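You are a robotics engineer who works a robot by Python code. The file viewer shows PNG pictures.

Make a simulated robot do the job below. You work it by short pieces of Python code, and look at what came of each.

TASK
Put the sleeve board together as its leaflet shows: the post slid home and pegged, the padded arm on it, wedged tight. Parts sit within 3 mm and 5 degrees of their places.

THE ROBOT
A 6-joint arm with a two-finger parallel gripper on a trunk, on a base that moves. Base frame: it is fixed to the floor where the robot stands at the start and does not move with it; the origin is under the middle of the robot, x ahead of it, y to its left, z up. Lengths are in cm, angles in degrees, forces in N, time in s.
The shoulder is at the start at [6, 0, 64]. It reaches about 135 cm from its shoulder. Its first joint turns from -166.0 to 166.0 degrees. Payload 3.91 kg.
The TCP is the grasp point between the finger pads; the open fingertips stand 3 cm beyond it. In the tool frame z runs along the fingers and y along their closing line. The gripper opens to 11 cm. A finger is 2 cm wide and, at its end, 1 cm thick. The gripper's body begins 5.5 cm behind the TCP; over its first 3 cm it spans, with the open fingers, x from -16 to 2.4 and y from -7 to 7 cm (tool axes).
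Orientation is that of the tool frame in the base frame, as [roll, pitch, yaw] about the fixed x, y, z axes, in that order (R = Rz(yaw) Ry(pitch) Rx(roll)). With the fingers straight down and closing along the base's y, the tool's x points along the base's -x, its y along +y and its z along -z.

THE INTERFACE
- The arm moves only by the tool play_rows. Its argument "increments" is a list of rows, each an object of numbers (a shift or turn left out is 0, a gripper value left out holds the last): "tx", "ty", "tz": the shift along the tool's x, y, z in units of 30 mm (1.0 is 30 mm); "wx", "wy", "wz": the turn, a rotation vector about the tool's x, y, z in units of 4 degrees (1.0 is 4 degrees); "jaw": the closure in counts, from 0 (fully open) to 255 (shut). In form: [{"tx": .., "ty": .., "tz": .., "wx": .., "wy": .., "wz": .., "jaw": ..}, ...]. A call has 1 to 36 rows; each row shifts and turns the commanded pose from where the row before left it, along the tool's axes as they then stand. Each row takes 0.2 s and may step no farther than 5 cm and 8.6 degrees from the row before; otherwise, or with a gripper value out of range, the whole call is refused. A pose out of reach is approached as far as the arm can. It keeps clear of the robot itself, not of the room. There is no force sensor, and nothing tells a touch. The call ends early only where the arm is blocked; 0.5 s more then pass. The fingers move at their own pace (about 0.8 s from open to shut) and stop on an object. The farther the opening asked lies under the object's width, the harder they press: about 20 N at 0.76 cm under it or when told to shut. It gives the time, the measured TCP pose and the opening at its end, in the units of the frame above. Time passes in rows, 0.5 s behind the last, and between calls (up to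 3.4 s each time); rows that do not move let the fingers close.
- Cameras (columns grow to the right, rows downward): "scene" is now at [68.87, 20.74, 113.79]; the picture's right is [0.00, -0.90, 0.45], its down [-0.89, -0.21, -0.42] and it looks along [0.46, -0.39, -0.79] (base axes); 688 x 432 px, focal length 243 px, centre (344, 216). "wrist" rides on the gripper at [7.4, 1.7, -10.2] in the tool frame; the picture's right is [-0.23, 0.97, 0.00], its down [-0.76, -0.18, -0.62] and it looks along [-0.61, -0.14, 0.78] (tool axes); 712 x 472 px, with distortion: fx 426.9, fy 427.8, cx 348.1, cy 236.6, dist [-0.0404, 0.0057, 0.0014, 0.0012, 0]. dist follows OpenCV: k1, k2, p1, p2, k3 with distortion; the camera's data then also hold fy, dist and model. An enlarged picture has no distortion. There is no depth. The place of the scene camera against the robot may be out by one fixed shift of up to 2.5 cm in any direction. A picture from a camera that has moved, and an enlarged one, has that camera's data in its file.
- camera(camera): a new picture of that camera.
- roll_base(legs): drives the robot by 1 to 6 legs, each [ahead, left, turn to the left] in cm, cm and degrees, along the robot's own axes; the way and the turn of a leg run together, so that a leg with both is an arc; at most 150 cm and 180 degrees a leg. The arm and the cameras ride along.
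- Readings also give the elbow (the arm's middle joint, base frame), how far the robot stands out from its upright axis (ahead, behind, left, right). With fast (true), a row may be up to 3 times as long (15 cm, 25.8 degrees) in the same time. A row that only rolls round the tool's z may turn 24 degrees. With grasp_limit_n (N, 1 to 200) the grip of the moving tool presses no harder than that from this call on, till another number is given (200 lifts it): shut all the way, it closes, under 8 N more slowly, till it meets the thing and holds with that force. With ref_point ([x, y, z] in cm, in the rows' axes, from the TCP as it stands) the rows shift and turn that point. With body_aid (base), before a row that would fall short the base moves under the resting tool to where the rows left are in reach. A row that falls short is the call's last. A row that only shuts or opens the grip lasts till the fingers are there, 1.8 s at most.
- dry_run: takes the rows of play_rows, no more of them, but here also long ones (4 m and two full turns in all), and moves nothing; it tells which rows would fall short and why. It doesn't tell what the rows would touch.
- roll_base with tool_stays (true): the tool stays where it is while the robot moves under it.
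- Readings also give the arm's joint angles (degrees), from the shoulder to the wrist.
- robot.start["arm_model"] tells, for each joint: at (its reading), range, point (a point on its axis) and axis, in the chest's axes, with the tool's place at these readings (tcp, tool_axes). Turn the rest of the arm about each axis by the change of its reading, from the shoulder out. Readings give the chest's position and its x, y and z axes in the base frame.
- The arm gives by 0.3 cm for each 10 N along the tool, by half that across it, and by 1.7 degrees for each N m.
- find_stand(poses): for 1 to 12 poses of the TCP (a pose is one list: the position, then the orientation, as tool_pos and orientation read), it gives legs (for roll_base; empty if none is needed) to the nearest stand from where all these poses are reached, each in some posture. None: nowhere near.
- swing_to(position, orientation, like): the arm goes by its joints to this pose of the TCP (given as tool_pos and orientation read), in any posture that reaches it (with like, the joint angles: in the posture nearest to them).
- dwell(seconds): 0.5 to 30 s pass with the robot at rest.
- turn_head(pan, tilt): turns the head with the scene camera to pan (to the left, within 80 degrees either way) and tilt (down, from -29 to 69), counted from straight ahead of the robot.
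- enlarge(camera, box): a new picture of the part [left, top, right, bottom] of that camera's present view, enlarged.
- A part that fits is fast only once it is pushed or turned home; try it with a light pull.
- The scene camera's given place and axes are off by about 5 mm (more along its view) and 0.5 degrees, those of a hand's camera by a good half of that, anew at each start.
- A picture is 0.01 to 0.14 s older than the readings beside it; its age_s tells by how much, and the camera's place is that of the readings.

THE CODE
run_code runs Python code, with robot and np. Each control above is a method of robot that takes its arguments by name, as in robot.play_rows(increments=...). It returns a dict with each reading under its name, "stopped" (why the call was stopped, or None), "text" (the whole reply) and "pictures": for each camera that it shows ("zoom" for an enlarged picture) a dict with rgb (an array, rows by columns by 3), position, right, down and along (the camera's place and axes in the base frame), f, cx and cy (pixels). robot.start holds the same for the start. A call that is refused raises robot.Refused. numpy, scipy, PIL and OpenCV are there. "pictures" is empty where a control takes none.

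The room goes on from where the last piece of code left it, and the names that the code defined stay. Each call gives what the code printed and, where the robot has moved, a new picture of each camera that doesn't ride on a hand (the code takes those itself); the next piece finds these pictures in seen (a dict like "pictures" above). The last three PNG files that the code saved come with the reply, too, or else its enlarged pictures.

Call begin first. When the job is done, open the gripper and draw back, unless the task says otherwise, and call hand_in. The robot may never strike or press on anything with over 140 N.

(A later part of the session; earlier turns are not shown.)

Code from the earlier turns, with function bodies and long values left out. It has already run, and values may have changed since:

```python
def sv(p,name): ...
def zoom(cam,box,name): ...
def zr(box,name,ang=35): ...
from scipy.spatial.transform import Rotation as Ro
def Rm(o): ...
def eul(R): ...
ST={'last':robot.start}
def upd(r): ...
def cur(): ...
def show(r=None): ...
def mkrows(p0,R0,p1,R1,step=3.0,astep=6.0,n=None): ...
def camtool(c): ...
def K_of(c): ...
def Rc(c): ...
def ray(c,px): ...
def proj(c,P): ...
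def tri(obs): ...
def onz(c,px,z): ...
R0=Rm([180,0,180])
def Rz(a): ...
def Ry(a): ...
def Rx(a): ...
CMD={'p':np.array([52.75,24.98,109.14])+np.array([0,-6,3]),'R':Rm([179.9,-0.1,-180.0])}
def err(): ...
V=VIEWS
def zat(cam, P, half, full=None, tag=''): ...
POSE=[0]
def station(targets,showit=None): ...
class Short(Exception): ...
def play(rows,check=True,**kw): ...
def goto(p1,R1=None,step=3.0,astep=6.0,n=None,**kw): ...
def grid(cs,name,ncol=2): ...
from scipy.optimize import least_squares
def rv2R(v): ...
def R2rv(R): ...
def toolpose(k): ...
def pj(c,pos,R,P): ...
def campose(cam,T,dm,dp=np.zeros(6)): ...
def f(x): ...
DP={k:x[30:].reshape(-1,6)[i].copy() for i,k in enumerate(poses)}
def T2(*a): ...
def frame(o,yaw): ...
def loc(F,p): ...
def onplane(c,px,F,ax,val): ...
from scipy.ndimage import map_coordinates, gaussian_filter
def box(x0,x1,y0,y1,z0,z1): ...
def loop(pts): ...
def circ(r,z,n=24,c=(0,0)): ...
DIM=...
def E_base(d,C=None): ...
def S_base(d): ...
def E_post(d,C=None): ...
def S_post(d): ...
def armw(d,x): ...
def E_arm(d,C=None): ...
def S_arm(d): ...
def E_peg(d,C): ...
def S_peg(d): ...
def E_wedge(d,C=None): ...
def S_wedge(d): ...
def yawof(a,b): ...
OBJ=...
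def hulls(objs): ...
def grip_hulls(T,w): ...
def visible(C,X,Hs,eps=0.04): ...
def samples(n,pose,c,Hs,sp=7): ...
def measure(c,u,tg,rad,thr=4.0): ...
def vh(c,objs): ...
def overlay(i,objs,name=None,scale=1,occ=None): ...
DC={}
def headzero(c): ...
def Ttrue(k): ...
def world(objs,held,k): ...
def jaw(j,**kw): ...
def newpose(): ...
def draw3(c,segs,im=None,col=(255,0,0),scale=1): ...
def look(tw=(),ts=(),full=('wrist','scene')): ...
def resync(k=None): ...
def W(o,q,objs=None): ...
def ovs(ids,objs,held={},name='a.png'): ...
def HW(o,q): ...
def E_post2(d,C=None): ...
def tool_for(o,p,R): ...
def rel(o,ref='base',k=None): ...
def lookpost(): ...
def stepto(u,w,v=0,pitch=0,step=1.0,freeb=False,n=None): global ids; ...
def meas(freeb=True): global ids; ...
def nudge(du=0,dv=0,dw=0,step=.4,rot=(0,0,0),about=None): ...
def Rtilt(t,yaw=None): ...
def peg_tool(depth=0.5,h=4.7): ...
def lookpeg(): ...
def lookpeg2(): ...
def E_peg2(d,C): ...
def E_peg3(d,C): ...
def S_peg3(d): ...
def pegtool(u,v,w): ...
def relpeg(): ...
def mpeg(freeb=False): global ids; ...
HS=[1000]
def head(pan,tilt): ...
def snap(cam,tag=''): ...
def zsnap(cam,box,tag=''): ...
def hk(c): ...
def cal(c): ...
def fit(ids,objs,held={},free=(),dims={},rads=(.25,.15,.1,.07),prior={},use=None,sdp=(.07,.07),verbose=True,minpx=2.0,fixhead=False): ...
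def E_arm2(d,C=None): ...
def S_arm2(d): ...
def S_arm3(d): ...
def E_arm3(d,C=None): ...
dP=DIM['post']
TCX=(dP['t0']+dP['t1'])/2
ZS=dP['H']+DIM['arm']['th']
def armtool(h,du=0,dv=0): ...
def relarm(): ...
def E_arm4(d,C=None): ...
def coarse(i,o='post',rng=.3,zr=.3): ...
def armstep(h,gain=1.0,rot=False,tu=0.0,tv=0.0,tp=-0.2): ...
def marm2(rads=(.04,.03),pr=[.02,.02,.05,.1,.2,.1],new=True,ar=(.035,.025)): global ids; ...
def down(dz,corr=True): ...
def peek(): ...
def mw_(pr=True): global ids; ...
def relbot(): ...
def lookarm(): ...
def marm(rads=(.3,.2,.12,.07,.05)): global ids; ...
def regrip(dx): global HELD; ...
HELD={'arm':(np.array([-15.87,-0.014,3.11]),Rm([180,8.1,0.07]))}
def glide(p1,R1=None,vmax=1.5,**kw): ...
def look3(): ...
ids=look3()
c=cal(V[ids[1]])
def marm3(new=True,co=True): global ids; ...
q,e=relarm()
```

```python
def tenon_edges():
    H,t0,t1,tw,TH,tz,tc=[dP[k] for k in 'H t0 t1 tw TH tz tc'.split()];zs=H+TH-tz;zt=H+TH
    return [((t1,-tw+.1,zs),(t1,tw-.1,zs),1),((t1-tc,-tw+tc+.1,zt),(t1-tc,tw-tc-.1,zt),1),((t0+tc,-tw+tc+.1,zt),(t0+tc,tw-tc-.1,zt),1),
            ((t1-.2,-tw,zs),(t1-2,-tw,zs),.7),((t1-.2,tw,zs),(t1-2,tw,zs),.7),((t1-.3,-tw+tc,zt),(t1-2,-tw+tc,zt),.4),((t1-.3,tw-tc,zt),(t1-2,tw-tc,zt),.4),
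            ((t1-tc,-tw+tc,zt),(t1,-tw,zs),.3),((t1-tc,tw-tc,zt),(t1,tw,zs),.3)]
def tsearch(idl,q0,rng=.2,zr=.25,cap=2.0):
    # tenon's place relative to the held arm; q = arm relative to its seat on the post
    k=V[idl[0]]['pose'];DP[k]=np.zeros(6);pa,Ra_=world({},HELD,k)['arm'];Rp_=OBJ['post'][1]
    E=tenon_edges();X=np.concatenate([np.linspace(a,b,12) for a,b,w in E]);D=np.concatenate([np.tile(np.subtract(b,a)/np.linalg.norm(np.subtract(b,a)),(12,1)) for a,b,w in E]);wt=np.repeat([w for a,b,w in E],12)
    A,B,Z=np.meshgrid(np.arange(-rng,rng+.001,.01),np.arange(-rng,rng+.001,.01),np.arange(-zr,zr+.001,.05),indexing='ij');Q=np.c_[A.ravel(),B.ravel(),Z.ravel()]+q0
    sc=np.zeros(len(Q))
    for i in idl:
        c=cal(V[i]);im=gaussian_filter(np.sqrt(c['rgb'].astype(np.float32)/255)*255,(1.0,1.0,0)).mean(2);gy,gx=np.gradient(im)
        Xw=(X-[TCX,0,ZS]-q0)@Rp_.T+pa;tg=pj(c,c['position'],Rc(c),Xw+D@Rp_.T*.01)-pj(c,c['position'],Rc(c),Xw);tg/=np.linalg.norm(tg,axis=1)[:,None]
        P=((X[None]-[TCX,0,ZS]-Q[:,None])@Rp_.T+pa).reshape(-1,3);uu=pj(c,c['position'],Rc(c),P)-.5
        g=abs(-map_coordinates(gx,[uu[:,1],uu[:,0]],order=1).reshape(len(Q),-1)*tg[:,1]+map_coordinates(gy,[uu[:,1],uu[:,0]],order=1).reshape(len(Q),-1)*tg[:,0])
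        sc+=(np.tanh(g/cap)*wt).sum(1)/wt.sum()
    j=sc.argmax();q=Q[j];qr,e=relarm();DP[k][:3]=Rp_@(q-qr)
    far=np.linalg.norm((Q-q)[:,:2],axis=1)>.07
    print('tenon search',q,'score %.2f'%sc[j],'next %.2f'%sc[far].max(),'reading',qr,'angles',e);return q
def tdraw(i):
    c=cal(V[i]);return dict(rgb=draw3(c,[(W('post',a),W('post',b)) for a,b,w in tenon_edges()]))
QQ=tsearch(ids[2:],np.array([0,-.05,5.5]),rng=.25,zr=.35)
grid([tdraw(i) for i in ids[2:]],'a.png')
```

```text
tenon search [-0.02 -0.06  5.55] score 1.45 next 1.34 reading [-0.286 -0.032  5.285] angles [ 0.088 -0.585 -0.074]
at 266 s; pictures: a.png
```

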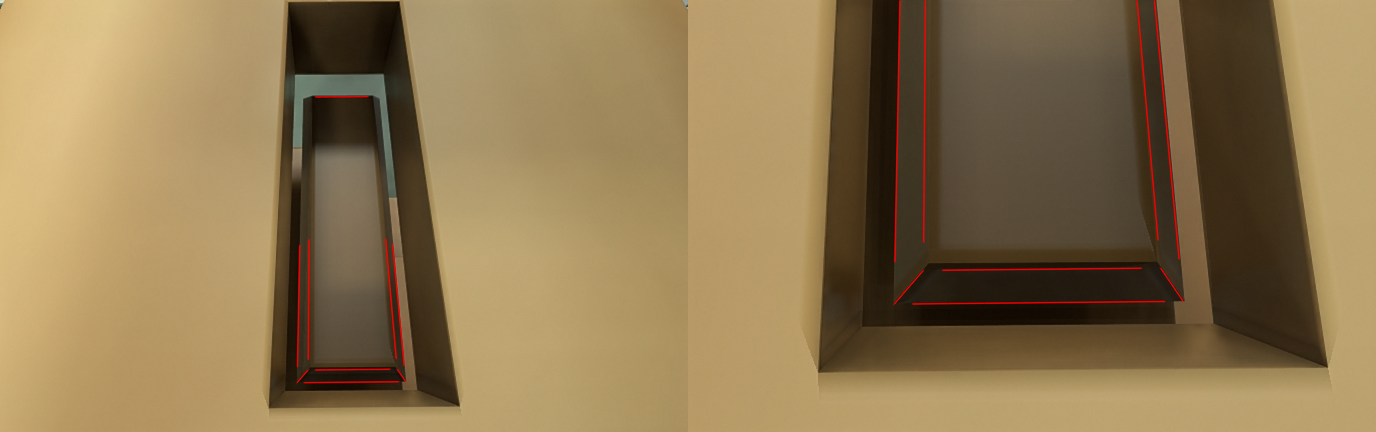

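```python
dP['tc']=0.195
QQ=tsearch(ids[2:],QQ,rng=.08,zr=.15)
SH=[]
def astep(dz,tu=0.0,tv=0.0,g=.7,rot=(0,0,0)):
    global QQ,ids
    d=np.array([(tu-QQ[0])*g,(tv-QQ[1])*g,-dz]);nudge(*d,step=.15,rot=rot,about=W('post',[TCX,0,ZS+QQ[2]-1.2]))
    ids=look3();z0=HELD['arm'][0][2]
    fit(ids,OBJ,HELD,free=['arm'],use=['arm'],prior=dict(arm=[.03,.03,.2,.1,.6,.1]),rads=(.15,.08,.05,.03),fixhead=True,verbose=False)
    tip=z0-HELD['arm'][0][2];print('held',HELD['arm'][0],eul(HELD['arm'][1]),'tipped',round(tip,3))
    QQ=tsearch(ids[2:],QQ*[.3,.3,1]+[0,0,-dz+tip],rng=.16,zr=.15);SH.append(tdraw(ids[-1]));return tip
astep(.25);astep(.3)
grid(SH[-2:],'a.png')
```

```text
tenon search [-0.01 -0.06  5.5 ] score 1.56 next 1.30 reading [-0.286 -0.032  5.285] angles [ 0.088 -0.585 -0.074]
held [-15.903  -0.006   3.225] [-179.978    8.451    0.081] tipped 0.001
tenon search [-0.053  0.022  5.151] score 1.59 next 1.28 reading [-0.158  0.017  5.099] angles [ 0.136 -0.511 -0.001]
held [-15.903  -0.006   3.225] [-179.967    8.447    0.078] tipped -0.0
tenon search [ 0.024 -0.023  4.951] score 1.60 next 1.40 reading [-0.174 -0.045  4.82 ] angles [ 0.159 -0.482 -0.036]
at 268 s; pictures: scene, a.png
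```

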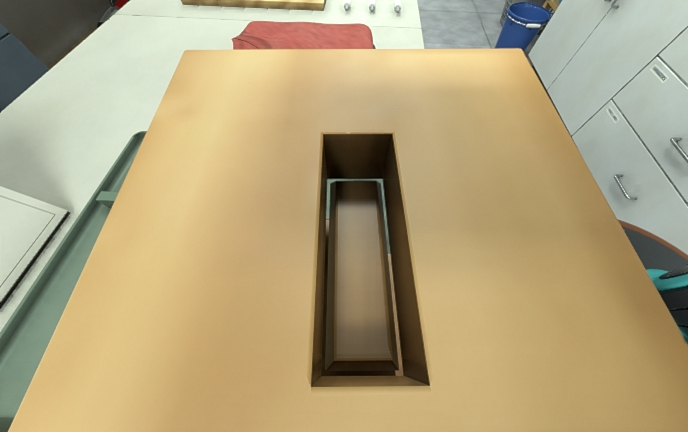

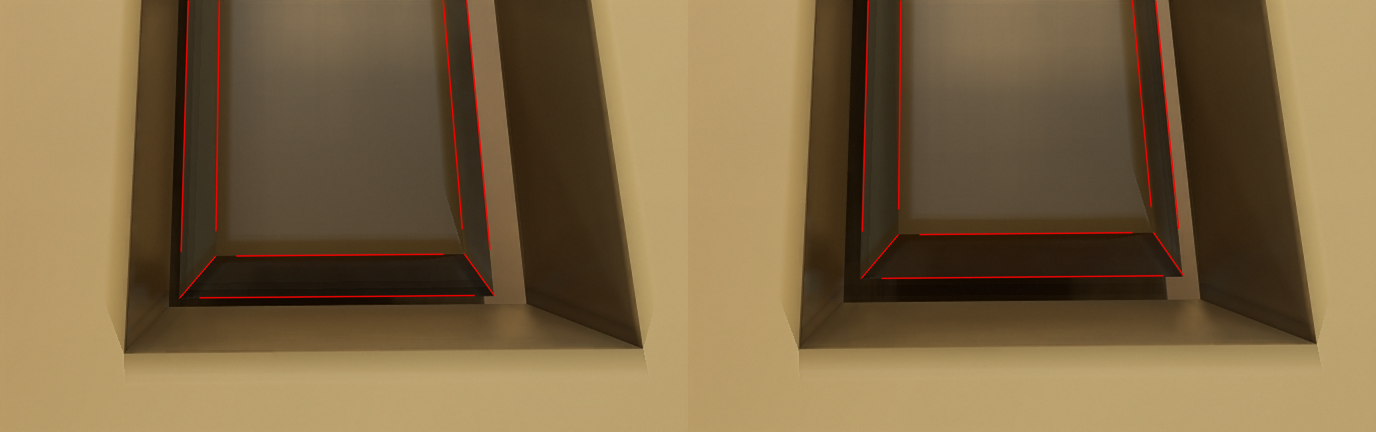

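```python
for it in range(4):
    if astep(.4,g=.5)>.08: break
grid(SH[-4:],'a.png')
```

```text
held [-15.898  -0.009   3.221] [-179.959    8.453    0.089] tipped 0.004
tenon search [-0.003 -0.047  4.604] score 1.56 next 1.31 reading [-0.226 -0.017  4.412] angles [ 0.197 -0.448 -0.197]
held [-15.9    -0.005   3.225] [179.953   8.459   0.073] tipped -0.004
tenon search [-0.011 -0.054  4.2  ] score 1.53 next 1.44 reading [-0.201 -0.063  4.129] angles [ 0.085 -0.482 -0.02 ]
held [-15.897  -0.013   3.231] [-179.955    8.428    0.09 ] tipped -0.006
tenon search [ 0.007 -0.046  3.895] score 1.60 next 1.46 reading [-0.097 -0.094  3.729] angles [ 0.115 -0.433 -0.046]
held [-15.895  -0.009   3.228] [-179.979    8.458    0.082] tipped 0.003
tenon search [-0.048  0.036  3.447] score 1.48 next 1.47 reading [-0.105  0.046  3.336] angles [ 0.087 -0.458 -0.042]
at 272 s; pictures: scene, a.png
```

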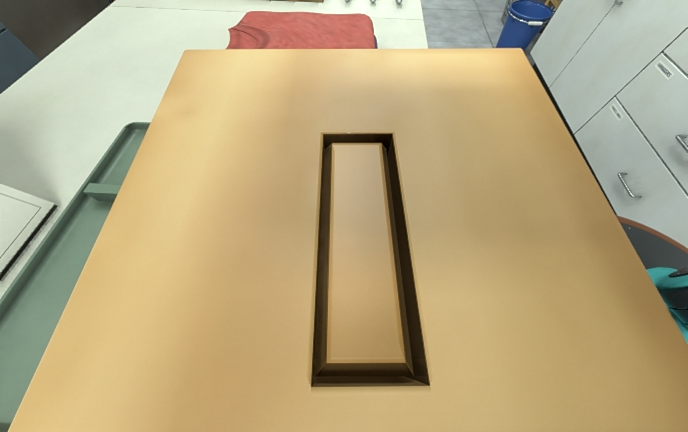

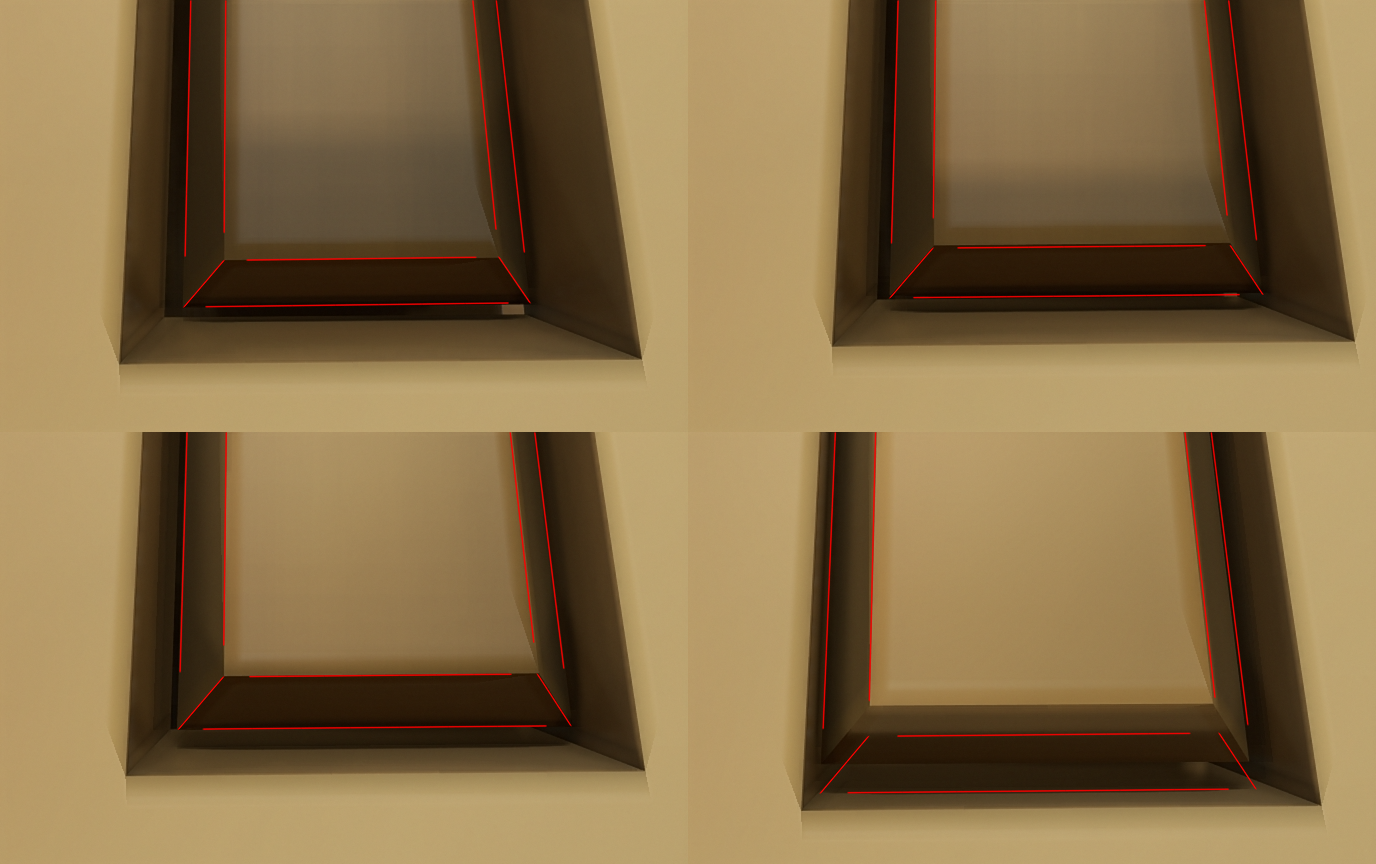

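```python
def bstep(dz,du=0,dv=0):
    global ids
    nudge(du,dv,-dz,step=.15);ids=look3();z0=HELD['arm'][0][2]
    fit(ids[:2],OBJ,HELD,free=['arm'],use=['arm'],prior=dict(arm=[.03,.03,.2,.1,.6,.1]),rads=(.15,.08,.05,.03),fixhead=True,verbose=False)
    tip=z0-HELD['arm'][0][2];DP[POSE[0]]=np.zeros(6);print('held',HELD['arm'][0],eul(HELD['arm'][1]),'tipped',round(tip,3),'reading',relarm());SH.append(V[ids[1]]);return tip
for du,dv in[(-.04,-.02),(0,0),(0,0),(0,0)]:
    if bstep(.4,du,dv)>.1: break
grid(SH[-4:],'a.png')
```

```text
held [-15.91   -0.008   3.236] [179.992   8.457   0.072] tipped -0.008 reading (array([-0.234,  0.09 ,  2.876]), array([ 0.134, -0.4  ,  0.068]))
held [-15.935  -0.001   3.25 ] [179.99    8.475   0.056] tipped -0.014 reading (array([-0.212, -0.022,  2.477]), array([ 0.101, -0.513,  0.008]))
held [-15.945  -0.004   3.254] [179.965   8.482   0.066] tipped -0.003 reading (array([-0.214,  0.008,  2.045]), array([ 0.08 , -0.543, -0.003]))
held [-15.947  -0.007   3.254] [179.952   8.489   0.073] tipped -0.0 reading (array([-0.193, -0.019,  1.737]), array([ 0.05 , -0.533, -0.043]))
at 276 s; pictures: scene, a.png
```

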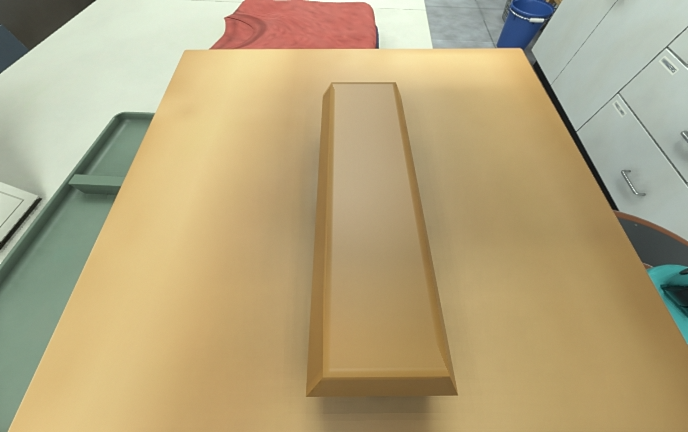

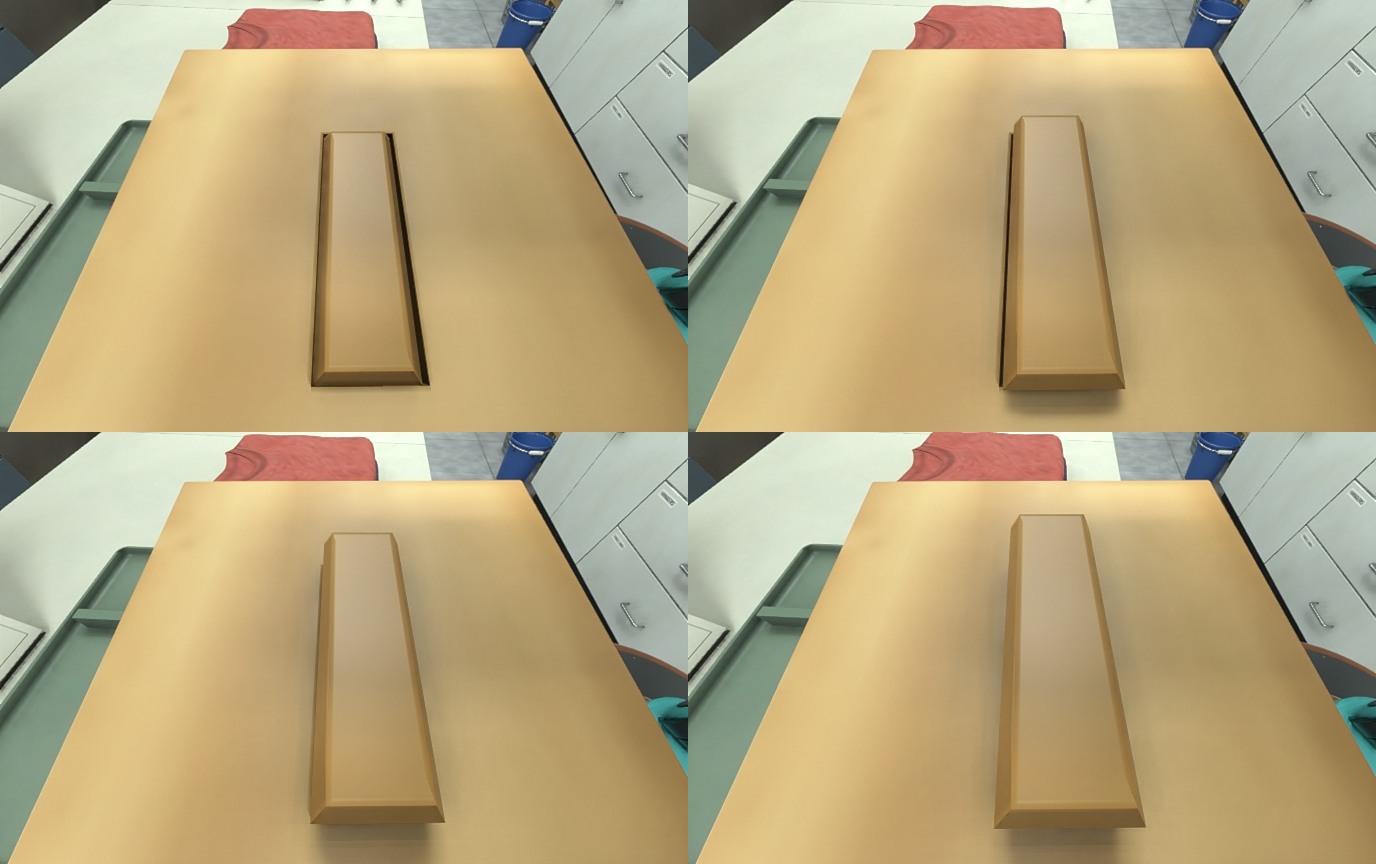

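```python
head(0,-29)
def look3(): return look([],[])
ids=look3();fit(ids,OBJ,HELD,use=['arm'],rads=(.25,.15,.08,.05,.03))
for it in range(4):
    if bstep(.42)>.1: break
grid(SH[-4:],'a.png')
```

```text
arm n 187 mad mm 0.05 [-15.947  -0.007   3.254] [179.952   8.489   0.073] sd 
held [-15.946  -0.006   3.253] [179.975   8.516   0.073] tipped 0.001 reading (array([-0.204, -0.006,  1.247]), array([ 0.077, -0.597, -0.04 ]))
held [-15.945  -0.004   3.254] [179.995   8.529   0.068] tipped -0.001 reading (array([-0.259,  0.066,  0.923]), array([ 0.091, -0.523,  0.009]))
held [-15.945  -0.002   3.256] [-179.99     8.535    0.06 ] tipped -0.002 reading (array([-0.24 ,  0.006,  0.467]), array([ 0.065, -0.57 , -0.01 ]))
held [-15.944  -0.      3.257] [-179.98     8.531    0.057] tipped -0.0 reading (array([-0.198, -0.075, -0.071]), array([ 0.108, -0.542, -0.051]))
at 280 s; pictures: scene, a.png
```

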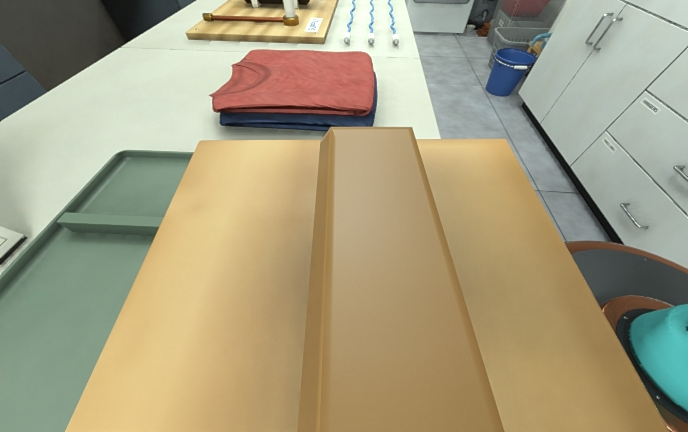

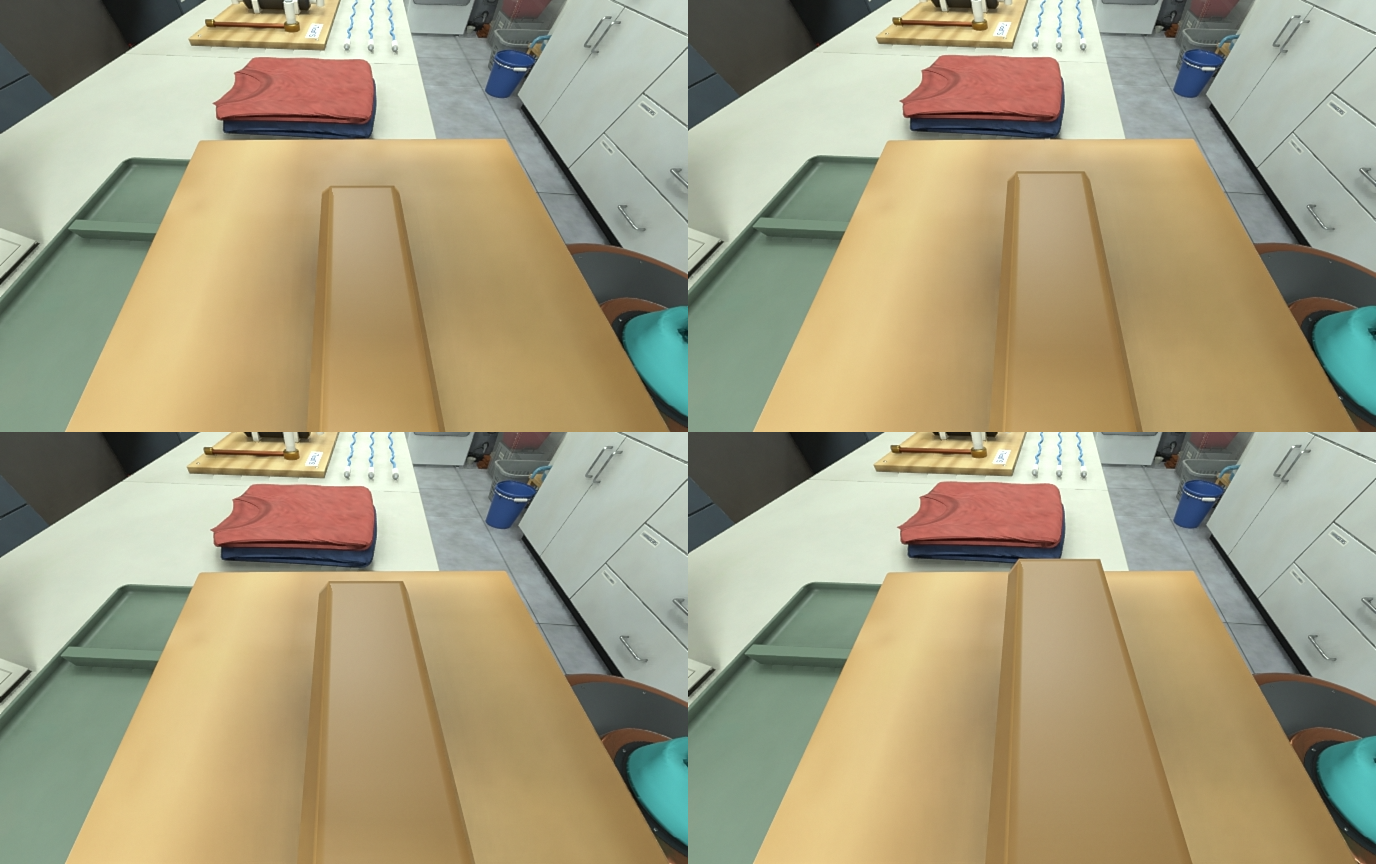

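```python
bstep(.2);bstep(.15)
jaw(45);jaw(10);show()
HELD={};OBJ['arm']=(W('post',[TCX,0,ZS]),OBJ['post'][1].copy())
goto(CMD['p']+[0,0,13],step=1.5);head(0,0)
byaw=eul(OBJ['base'][1])[2]
goto(W('base',[6,-2,29]),Rz(byaw+180)@R0,astep=5);show()
TG2=[(W('arm',[0,0,1]),7)]
k1=look(TG2,TG2)
goto(W('base',[5,-14,26]),Rz(byaw-90)@R0,astep=6);show()
k2=look(TG2,TG2)
grid([V[i] for i in k1+k2],'a.png')
```

```text
held [-15.94    0.      3.246] [-179.966    8.493    0.058] tipped 0.011 reading (array([-0.199, -0.084,  0.023]), array([ 0.055, -0.31 ,  0.02 ]))
held [-15.946   0.001   3.232] [-179.963    8.434    0.056] tipped 0.015 reading (array([-0.156, -0.045, -0.055]), array([-0.022, -0.205,  0.057]))
t 282.8 pos [71.06, 5.45, 96.15] ori [-179.9, 8.1, 77.6] w 10.52 J [-7.2, 6.4, 0.0, 94.3, -7.6, 82.0, 110.8] stop None
t 288.7 pos [70.15, -9.05, 110.95] ori [179.9, 0.0, 77.1] w 10.52 J [8.0, 5.4, 0.0, 79.8, 0.0, 94.7, 94.9] stop None
t 292.3 pos [81.47, -12.48, 108.11] ori [-179.6, -0.3, 167.3] w 10.52 J [9.4, 17.2, 0.0, 67.4, -0.3, 95.3, 3.4] stop None
at 292 s; pictures: scene, a.png
```

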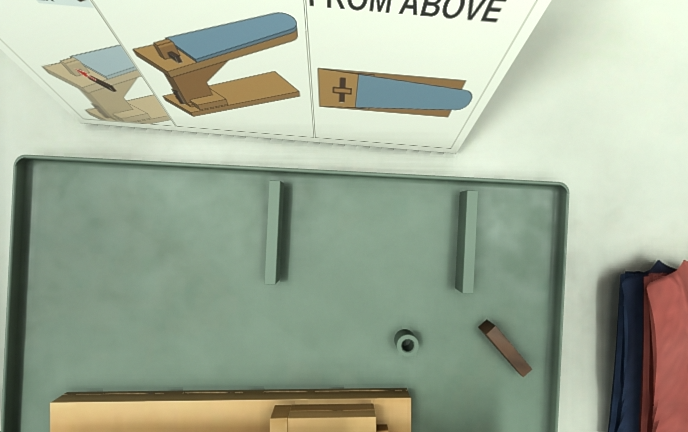

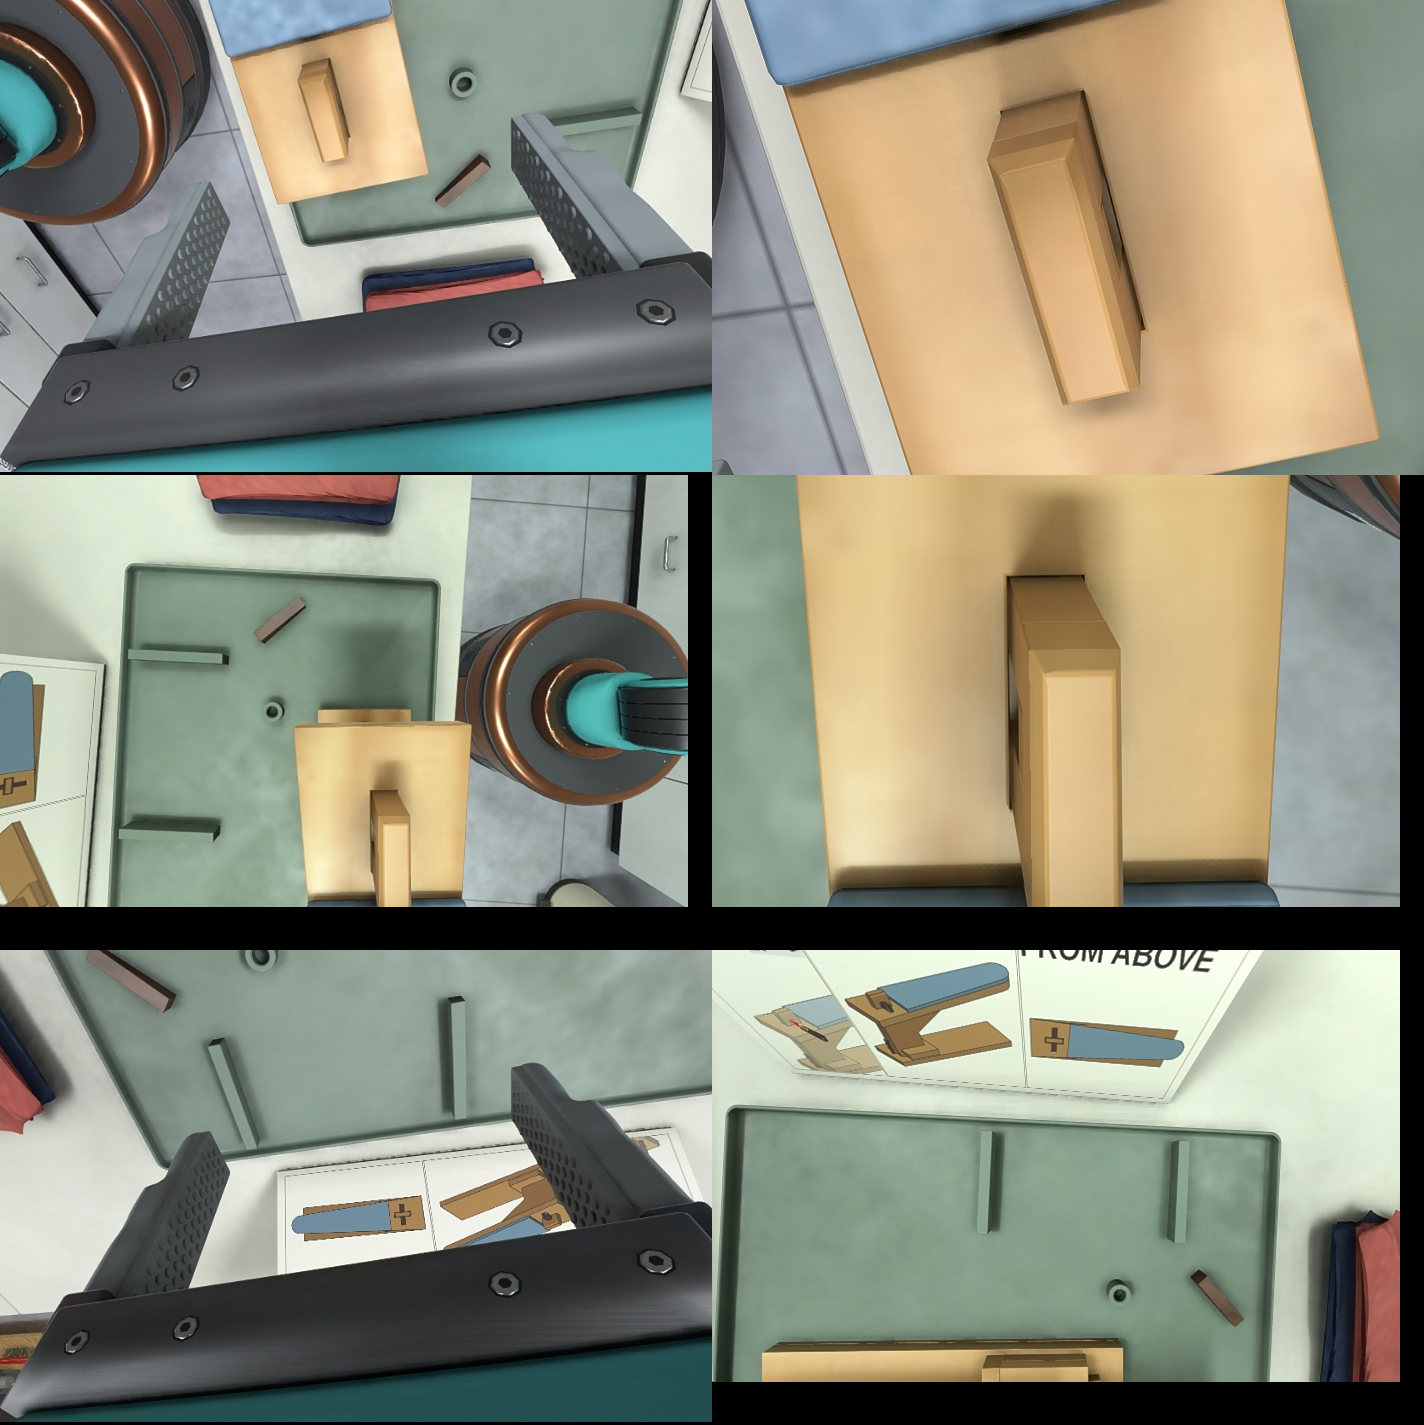

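```python
goto(W('base',[-6.3,-22,24]),Rtilt(0),astep=6);head(80,0)
goto(W('base',[-6.5,-22.5,6.5]),Rtilt(0),step=2);show()
HC=W('post',[TCX,-.8,ZS+.7])
k3=look([(W('wedge',[3,0,0]),6)],[(HC,3.5),(HC,9)])
def S_post2(d):
    S=S_post(d);return S
_E2=E_post2
fit(k1+k3,OBJ,free=['base','post','arm'],use=['base','post','arm','wedge'],prior=dict(base=[.2,.2,.01,.03,.03,.3],post=[.2,.2,.02,.2,.2,.4],arm=[.2,.2,.1,.3,.3,.5]),rads=(.2,.12,.08,.05));resync()
print(rel('post'),rel('arm','post'),TCX,ZS)
ovs(k3[-3:],OBJ);sv(V[k3[-2]],'b.png')
```

```text
t 300.1 pos [87.08, -25.85, 88.71] ori [-180.0, -0.2, -102.9] w 10.52 J [17.7, 25.8, 0.0, 75.1, -0.1, 78.9, -94.7] stop None
base n 110 mad mm 0.14 [ 66.594 -14.482  81.97 ] [ 0.105  0.025 76.601] sd [0.022 0.021 0.009 0.029 0.029 0.097]
post n 1127 mad mm 0.14 [ 66.85  -13.977  82.046] [-0.319  0.487 77.448] sd [0.022 0.022 0.012 0.055 0.066 0.076]
arm n 822 mad mm 0.14 [ 67.636 -10.176  95.645] [ 0.366  0.326 77.581] sd [0.024 0.023 0.013 0.076 0.08  0.071]
wedge n 66 mad mm 0.51 [ 76.579 -27.599  80.44 ] [   0.617    1.153 -151.589] sd 
resync [0.037 0.035 0.178] [-0.163  0.033 -0.033]
(array([ 0.55 , -0.131,  0.077]), array([-0.424,  0.464,  0.846])) (array([ 3.765, -0.018, 13.631]), array([ 0.684, -0.162,  0.132])) 3.798046962392447 13.596037480831253
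at 300 s; pictures: scene, a.png, b.png
```

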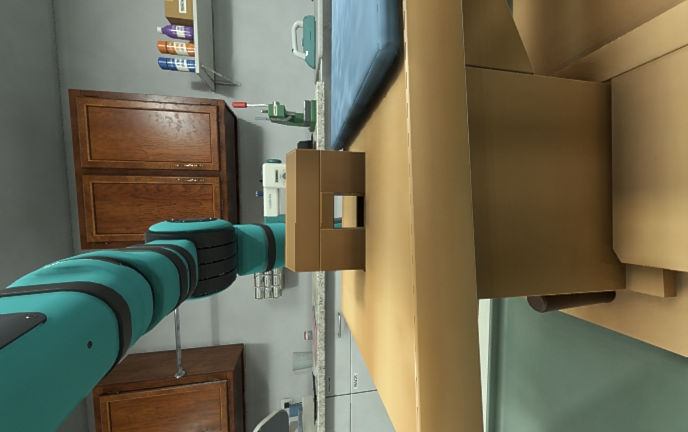

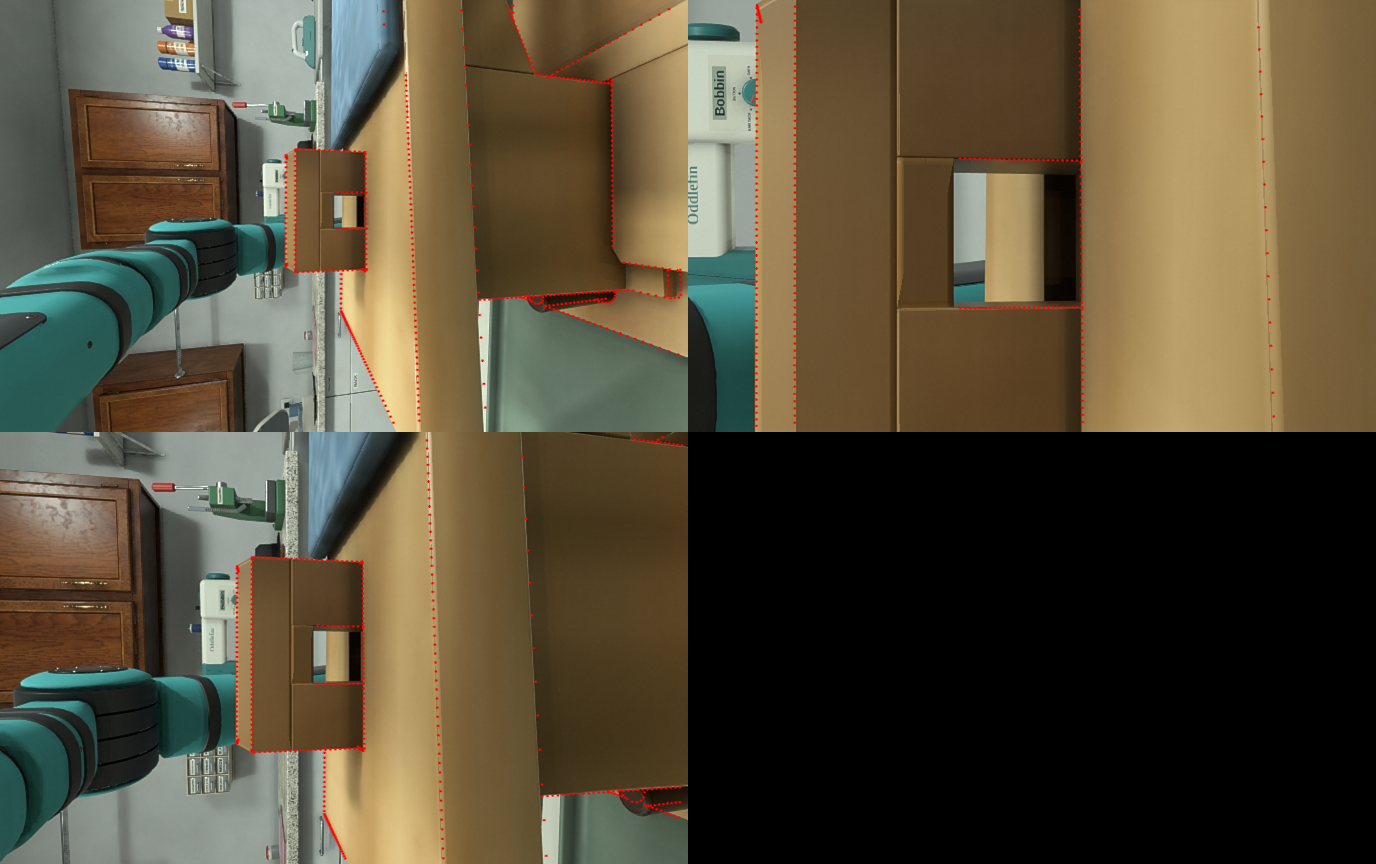

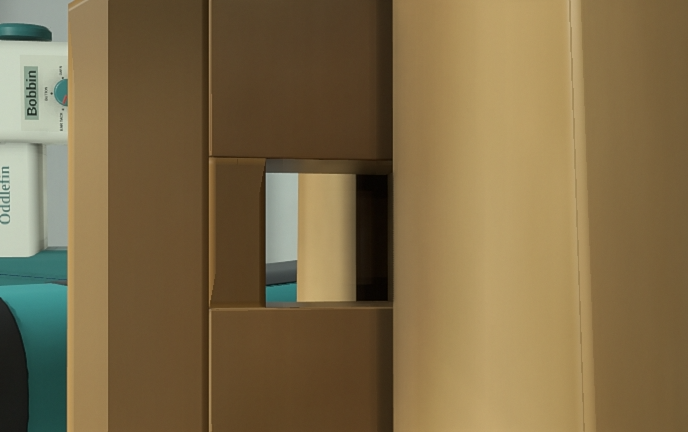

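```python
goto(W('base',[-8,-20,26]),Rtilt(0),step=2.5);head(0,24);jaw(175)
wyaw=eul(OBJ['wedge'][1])[2];OBJ['wedge']=(np.array([76.579,-27.599,80.38]),Rz(wyaw));DIM['wedge'].update(h0=1.585,h1=0.80)
LEAN=22;Rw=Rtilt(LEAN,wyaw)
def wedge_tool(): return W('wedge',[1.45,0,0.92])-Rw@np.array([-1,0,3.])
Gw=wedge_tool();print(Gw)
pz=CMD['p'].copy()
goto(pz,Rtilt(0,-14),astep=8);goto([80,-28,106],Rtilt(0,-103),astep=8);goto(Gw+[0,0,14],Rw,astep=6);show()
def lookw(): return look([(W('wedge',[3,0,0.5]),6)],[(W('wedge',[3.5,0,0.5]),6)])
m1=lookw()
goto(Gw+[0,0,5],Rw,step=1.5);show();m2=lookw()
fit(m1+m2+[10,65,14,18,26,51,81,88],OBJ,free=['wedge'],use=['wedge'],prior=dict(wedge=[.2,.2,.02,.05,.05,1]),dims=dict(wedge=['L','hw','h0','h1']),rads=(.25,.15,.08,.05));print(DIM['wedge'],DC[HS[0]]);resync()
ovs(m2,OBJ)
```

```text
[ 77.108 -27.313  83.707]
t 313.5 pos [77.03, -27.25, 97.65] ori [180.0, 21.8, 28.4] w 3.49 J [17.0, 21.2, 0.0, 74.0, -15.6, 99.9, 134.1] stop None
t 315.2 pos [77.08, -27.28, 88.76] ori [-179.9, 21.8, 28.5] w 3.49 J [17.0, 22.1, 0.0, 82.1, -15.3, 91.3, 136.3] stop None
wedge n 1891 mad mm 0.09 [ 76.58  -27.598  80.366] [   0.006    0.032 -151.72 ] sd [0.027 0.028 0.018 0.047 0.046 0.043]
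{'L': np.float64(6.906677486252096), 'hw': np.float64(0.6837932529812346), 'h0': np.float64(1.5718466899851034), 'h1': np.float64(0.7865390086956817)} [ 0.152 -0.094 -0.107  0.118 -0.217 -0.059]
resync [-0.087  0.083  0.027] [ 0.155 -0.032  0.131]
at 315 s; pictures: scene, a.png
```

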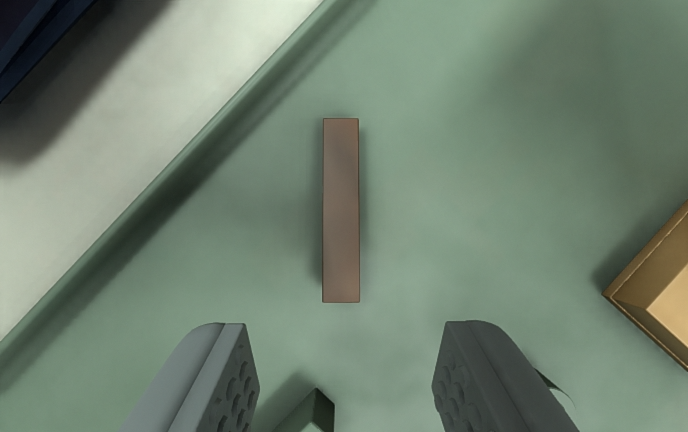

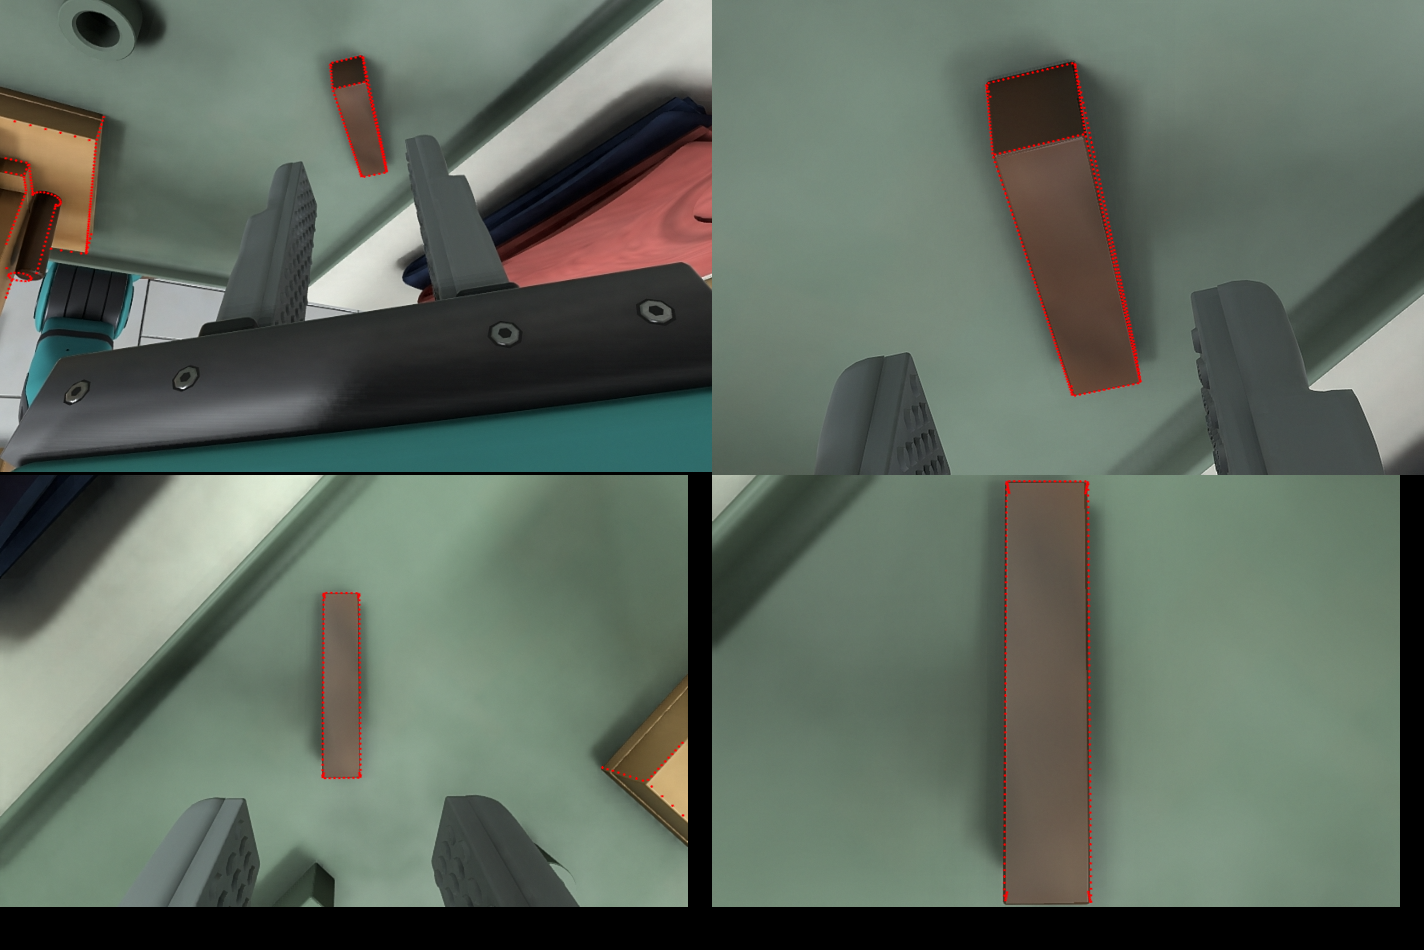

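```python
wyaw=eul(OBJ['wedge'][1])[2];Rw=Rtilt(LEAN,wyaw);Gw=wedge_tool()
goto(Gw+[0,0,.6],Rw,step=1);m3=lookw();fit(m1+m2+m3,OBJ,use=['wedge','base'],rads=(.15,.08,.05));resync()
goto(Gw,Rw,step=.3);show();m4=lookw();fit(m1+m2+m3+m4,OBJ,use=['wedge'],rads=(.15,.08,.05));p,R=Ttrue(POSE[0]);print(p-Gw,R2rv(R@Rw.T));resync()
pp,pR=OBJ['wedge'];HW0=(R.T@(pp-p),R.T@pR)
jaw(212);jaw(255);show()
WEDGE0=OBJ.pop('wedge');HELD={'wedge':HW0}
goto(CMD['p']+[0,0,1],step=.4);goto(CMD['p']+[0,0,4],step=1.5)
def lookwh(): return look([(HW('wedge',[3,0,0.5]),5)],[(HW('wedge',[4,0,0.5]),5.5)])
ids=lookwh();fit(ids,OBJ,HELD,free=['wedge'],use=['wedge'],prior=dict(wedge=[.1,.1,.1,1,1,1]),rads=(.15,.08,.05),fixhead=True);print(HW0[0],eul(HW0[1]))
ovs(ids,OBJ,HELD)
```

```text
wedge n 1602 mad mm 0.11 [ 76.58  -27.598  80.366] [   0.006    0.032 -151.72 ] sd 
base n 355 mad mm 0.30 [ 66.594 -14.482  81.97 ] [ 0.105  0.025 76.601] sd 
resync [ 0.077  0.048 -0.007] [ 0.392  0.125 -0.294]
t 317.6 pos [77.04, -27.39, 83.57] ori [179.7, 22.1, 28.3] w 3.49 J [16.9, 23.2, 0.0, 85.9, -15.6, 86.4, 137.8] stop None
wedge n 2201 mad mm 0.11 [ 76.58  -27.598  80.366] [   0.006    0.032 -151.72 ] sd 
[-0.006  0.043 -0.045] [-0.291 -0.053  0.185]
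resync [-0.006  0.043 -0.045] [-0.291 -0.053  0.185]
t 319.0 pos [77.06, -27.41, 83.61] ori [179.5, 22.1, 28.2] w 1.31 J [16.9, 23.2, 0.0, 85.9, -15.9, 86.4, 138.0] stop None
wedge n 347 mad mm 0.03 [0.732 0.023 3.208] [ 179.719  -22.339 -179.884] sd [0.007 0.012 0.013 0.399 0.064 0.215]
[0.664 0.022 3.272] [ 179.65   -22.122 -179.8  ]
at 321 s; pictures: scene, a.png
```

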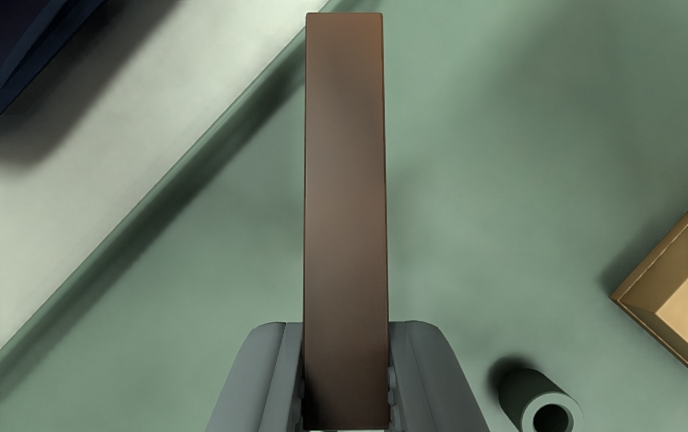

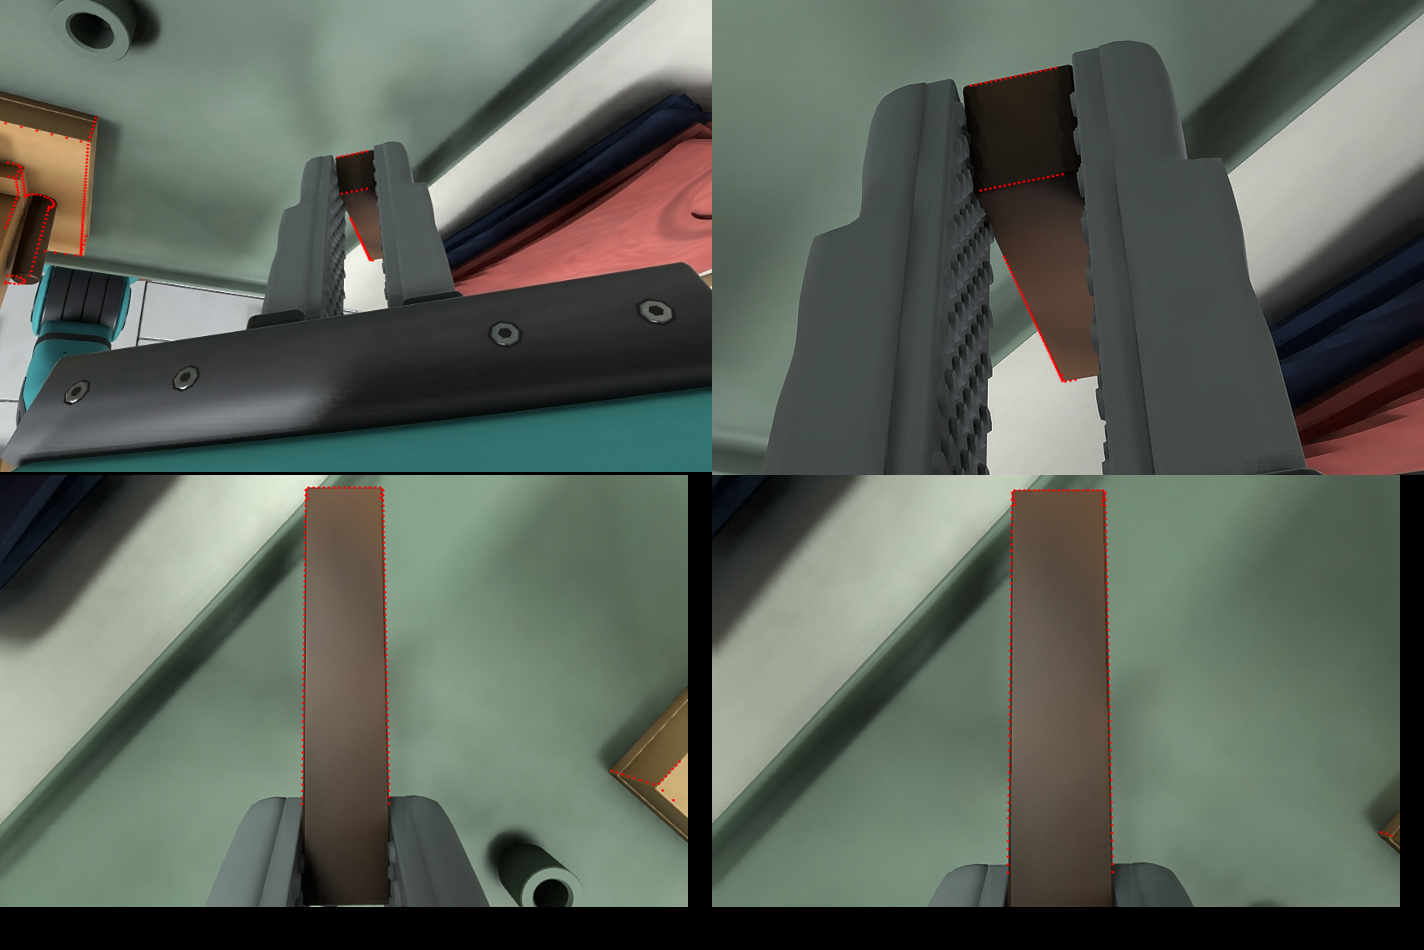

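```python
AM=robot.start['arm_model']
def fk(q):
    p=np.array(AM['tcp']);R=np.array(AM['tool_axes']).T
    for j in reversed(range(7)):
        ax=np.array(AM['axis'][j])
        if not ax.any(): continue
        Q=Ro.from_rotvec(ax/np.linalg.norm(ax)*np.radians(q[j]-AM['at'][j])).as_matrix();c=np.array(AM['point'][j]);p=c+Q@(p-c);R=Q@R
    return p,R
def ik(p,R,q0,off=(0,0)):
    ch=np.array(ST['last']['chest position'])+[off[0],off[1],0]
    f=lambda x:np.r_[fk(np.insert(x,2,0))[0]-(p-ch),R2rv(fk(np.insert(x,2,0))[1]@R.T)]
    s=least_squares(f,np.delete(np.array(q0,float),2));return np.round(s.x,1),round(s.cost,3)
print(ik(*cur(),ST['last']['joint angles']),ST['last']['joint angles'])
pyaw=eul(OBJ['post'][1])[2]
def wtool(vtip,du=0,dz=0.15,dyaw=0):
    Rwd=OBJ['post'][1]@Rz(90+dyaw);return tool_for('wedge',W('post',[TCX+du,vtip-DIM['wedge']['L'],ZS+dz]),Rwd)
for off in [(0,20),(0,25),(5,22),(10,20),(0,-18)]:
    for vt,dz in [(-2,5),(-2,0),(3.5,0)]:
        print(off,vt,dz,ik(*wtool(vt,dz=dz),[20,20,0,80,-10,100,160 if off[1]>0 else -160],off))
```

```text
(array([ 16.8,  22.6,  82. , -15.9,  91.1, 136.8]), np.float64(0.0)) [16.9, 22.1, 0.0, 82.2, -15.9, 91.0, 136.6]
(0, 20) -2 5 (array([ 23. ,  26.7,  59.9,  -5.2, 115. , 168.3]), np.float64(0.0))
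(0, 20) -2 0 (array([ 23. ,  26.2,  66. ,  -5. , 109.5, 168.8]), np.float64(0.0))
(0, 20) 3.5 0 (array([ 23.7,  20.2,  74.9,  -5.2, 106.4, 168.3]), np.float64(0.0))
(0, 25) -2 5 (array([ 26. ,  29.4,  55.7,  -6.5, 116.2, 164.8]), np.float64(0.0))
(0, 25) -2 0 (array([ 26.1,  28.6,  62.1,  -6.2, 110.6, 165.5]), np.float64(0.0))
(0, 25) 3.5 0 (array([ 26.9,  22.5,  71.5,  -6.4, 107.2, 164.9]), np.float64(0.0))
(5, 22) -2 5 (array([ 25.7,  22.3,  66.6,  -6.1, 112.4, 165.7]), np.float64(0.0))
(5, 22) -2 0 (array([ 25.7,  22. ,  72.3,  -5.9, 107.1, 166.2]), np.float64(0.0))
(5, 22) 3.5 0 (array([ 26.6,  16.4,  80.3,  -6.2, 104.5, 165.5]), np.float64(0.0))
(10, 20) -2 5 (array([ 25.9,  16.4,  75.1,  -6.1, 109.8, 165.7]), np.float64(0.0))
(10, 20) -2 0 (array([ 26. ,  16.4,  80.3,  -6. , 104.6, 166.2]), np.float64(0.0))
(10, 20) 3.5 0 (array([ 27. ,  11.1,  87.5,  -6.3, 102.7, 165.4]), np.float64(0.0))
(0, -18) -2 5 (array([  -3.5,   19.1,   71.4,    5.6,  111. , -162.9]), np.float64(0.0))
(0, -18) -2 0 (array([  -3.4,   18.9,   76.8,    5.4,  105.8, -163.5]), np.float64(0.0))
(0, -18) 3.5 0 (array([  -4.6,   13.6,   84.2,    5.8,  103.6, -162.5]), np.float64(0.0))
at 321 s; pictures: none, as the robot has not moved
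```

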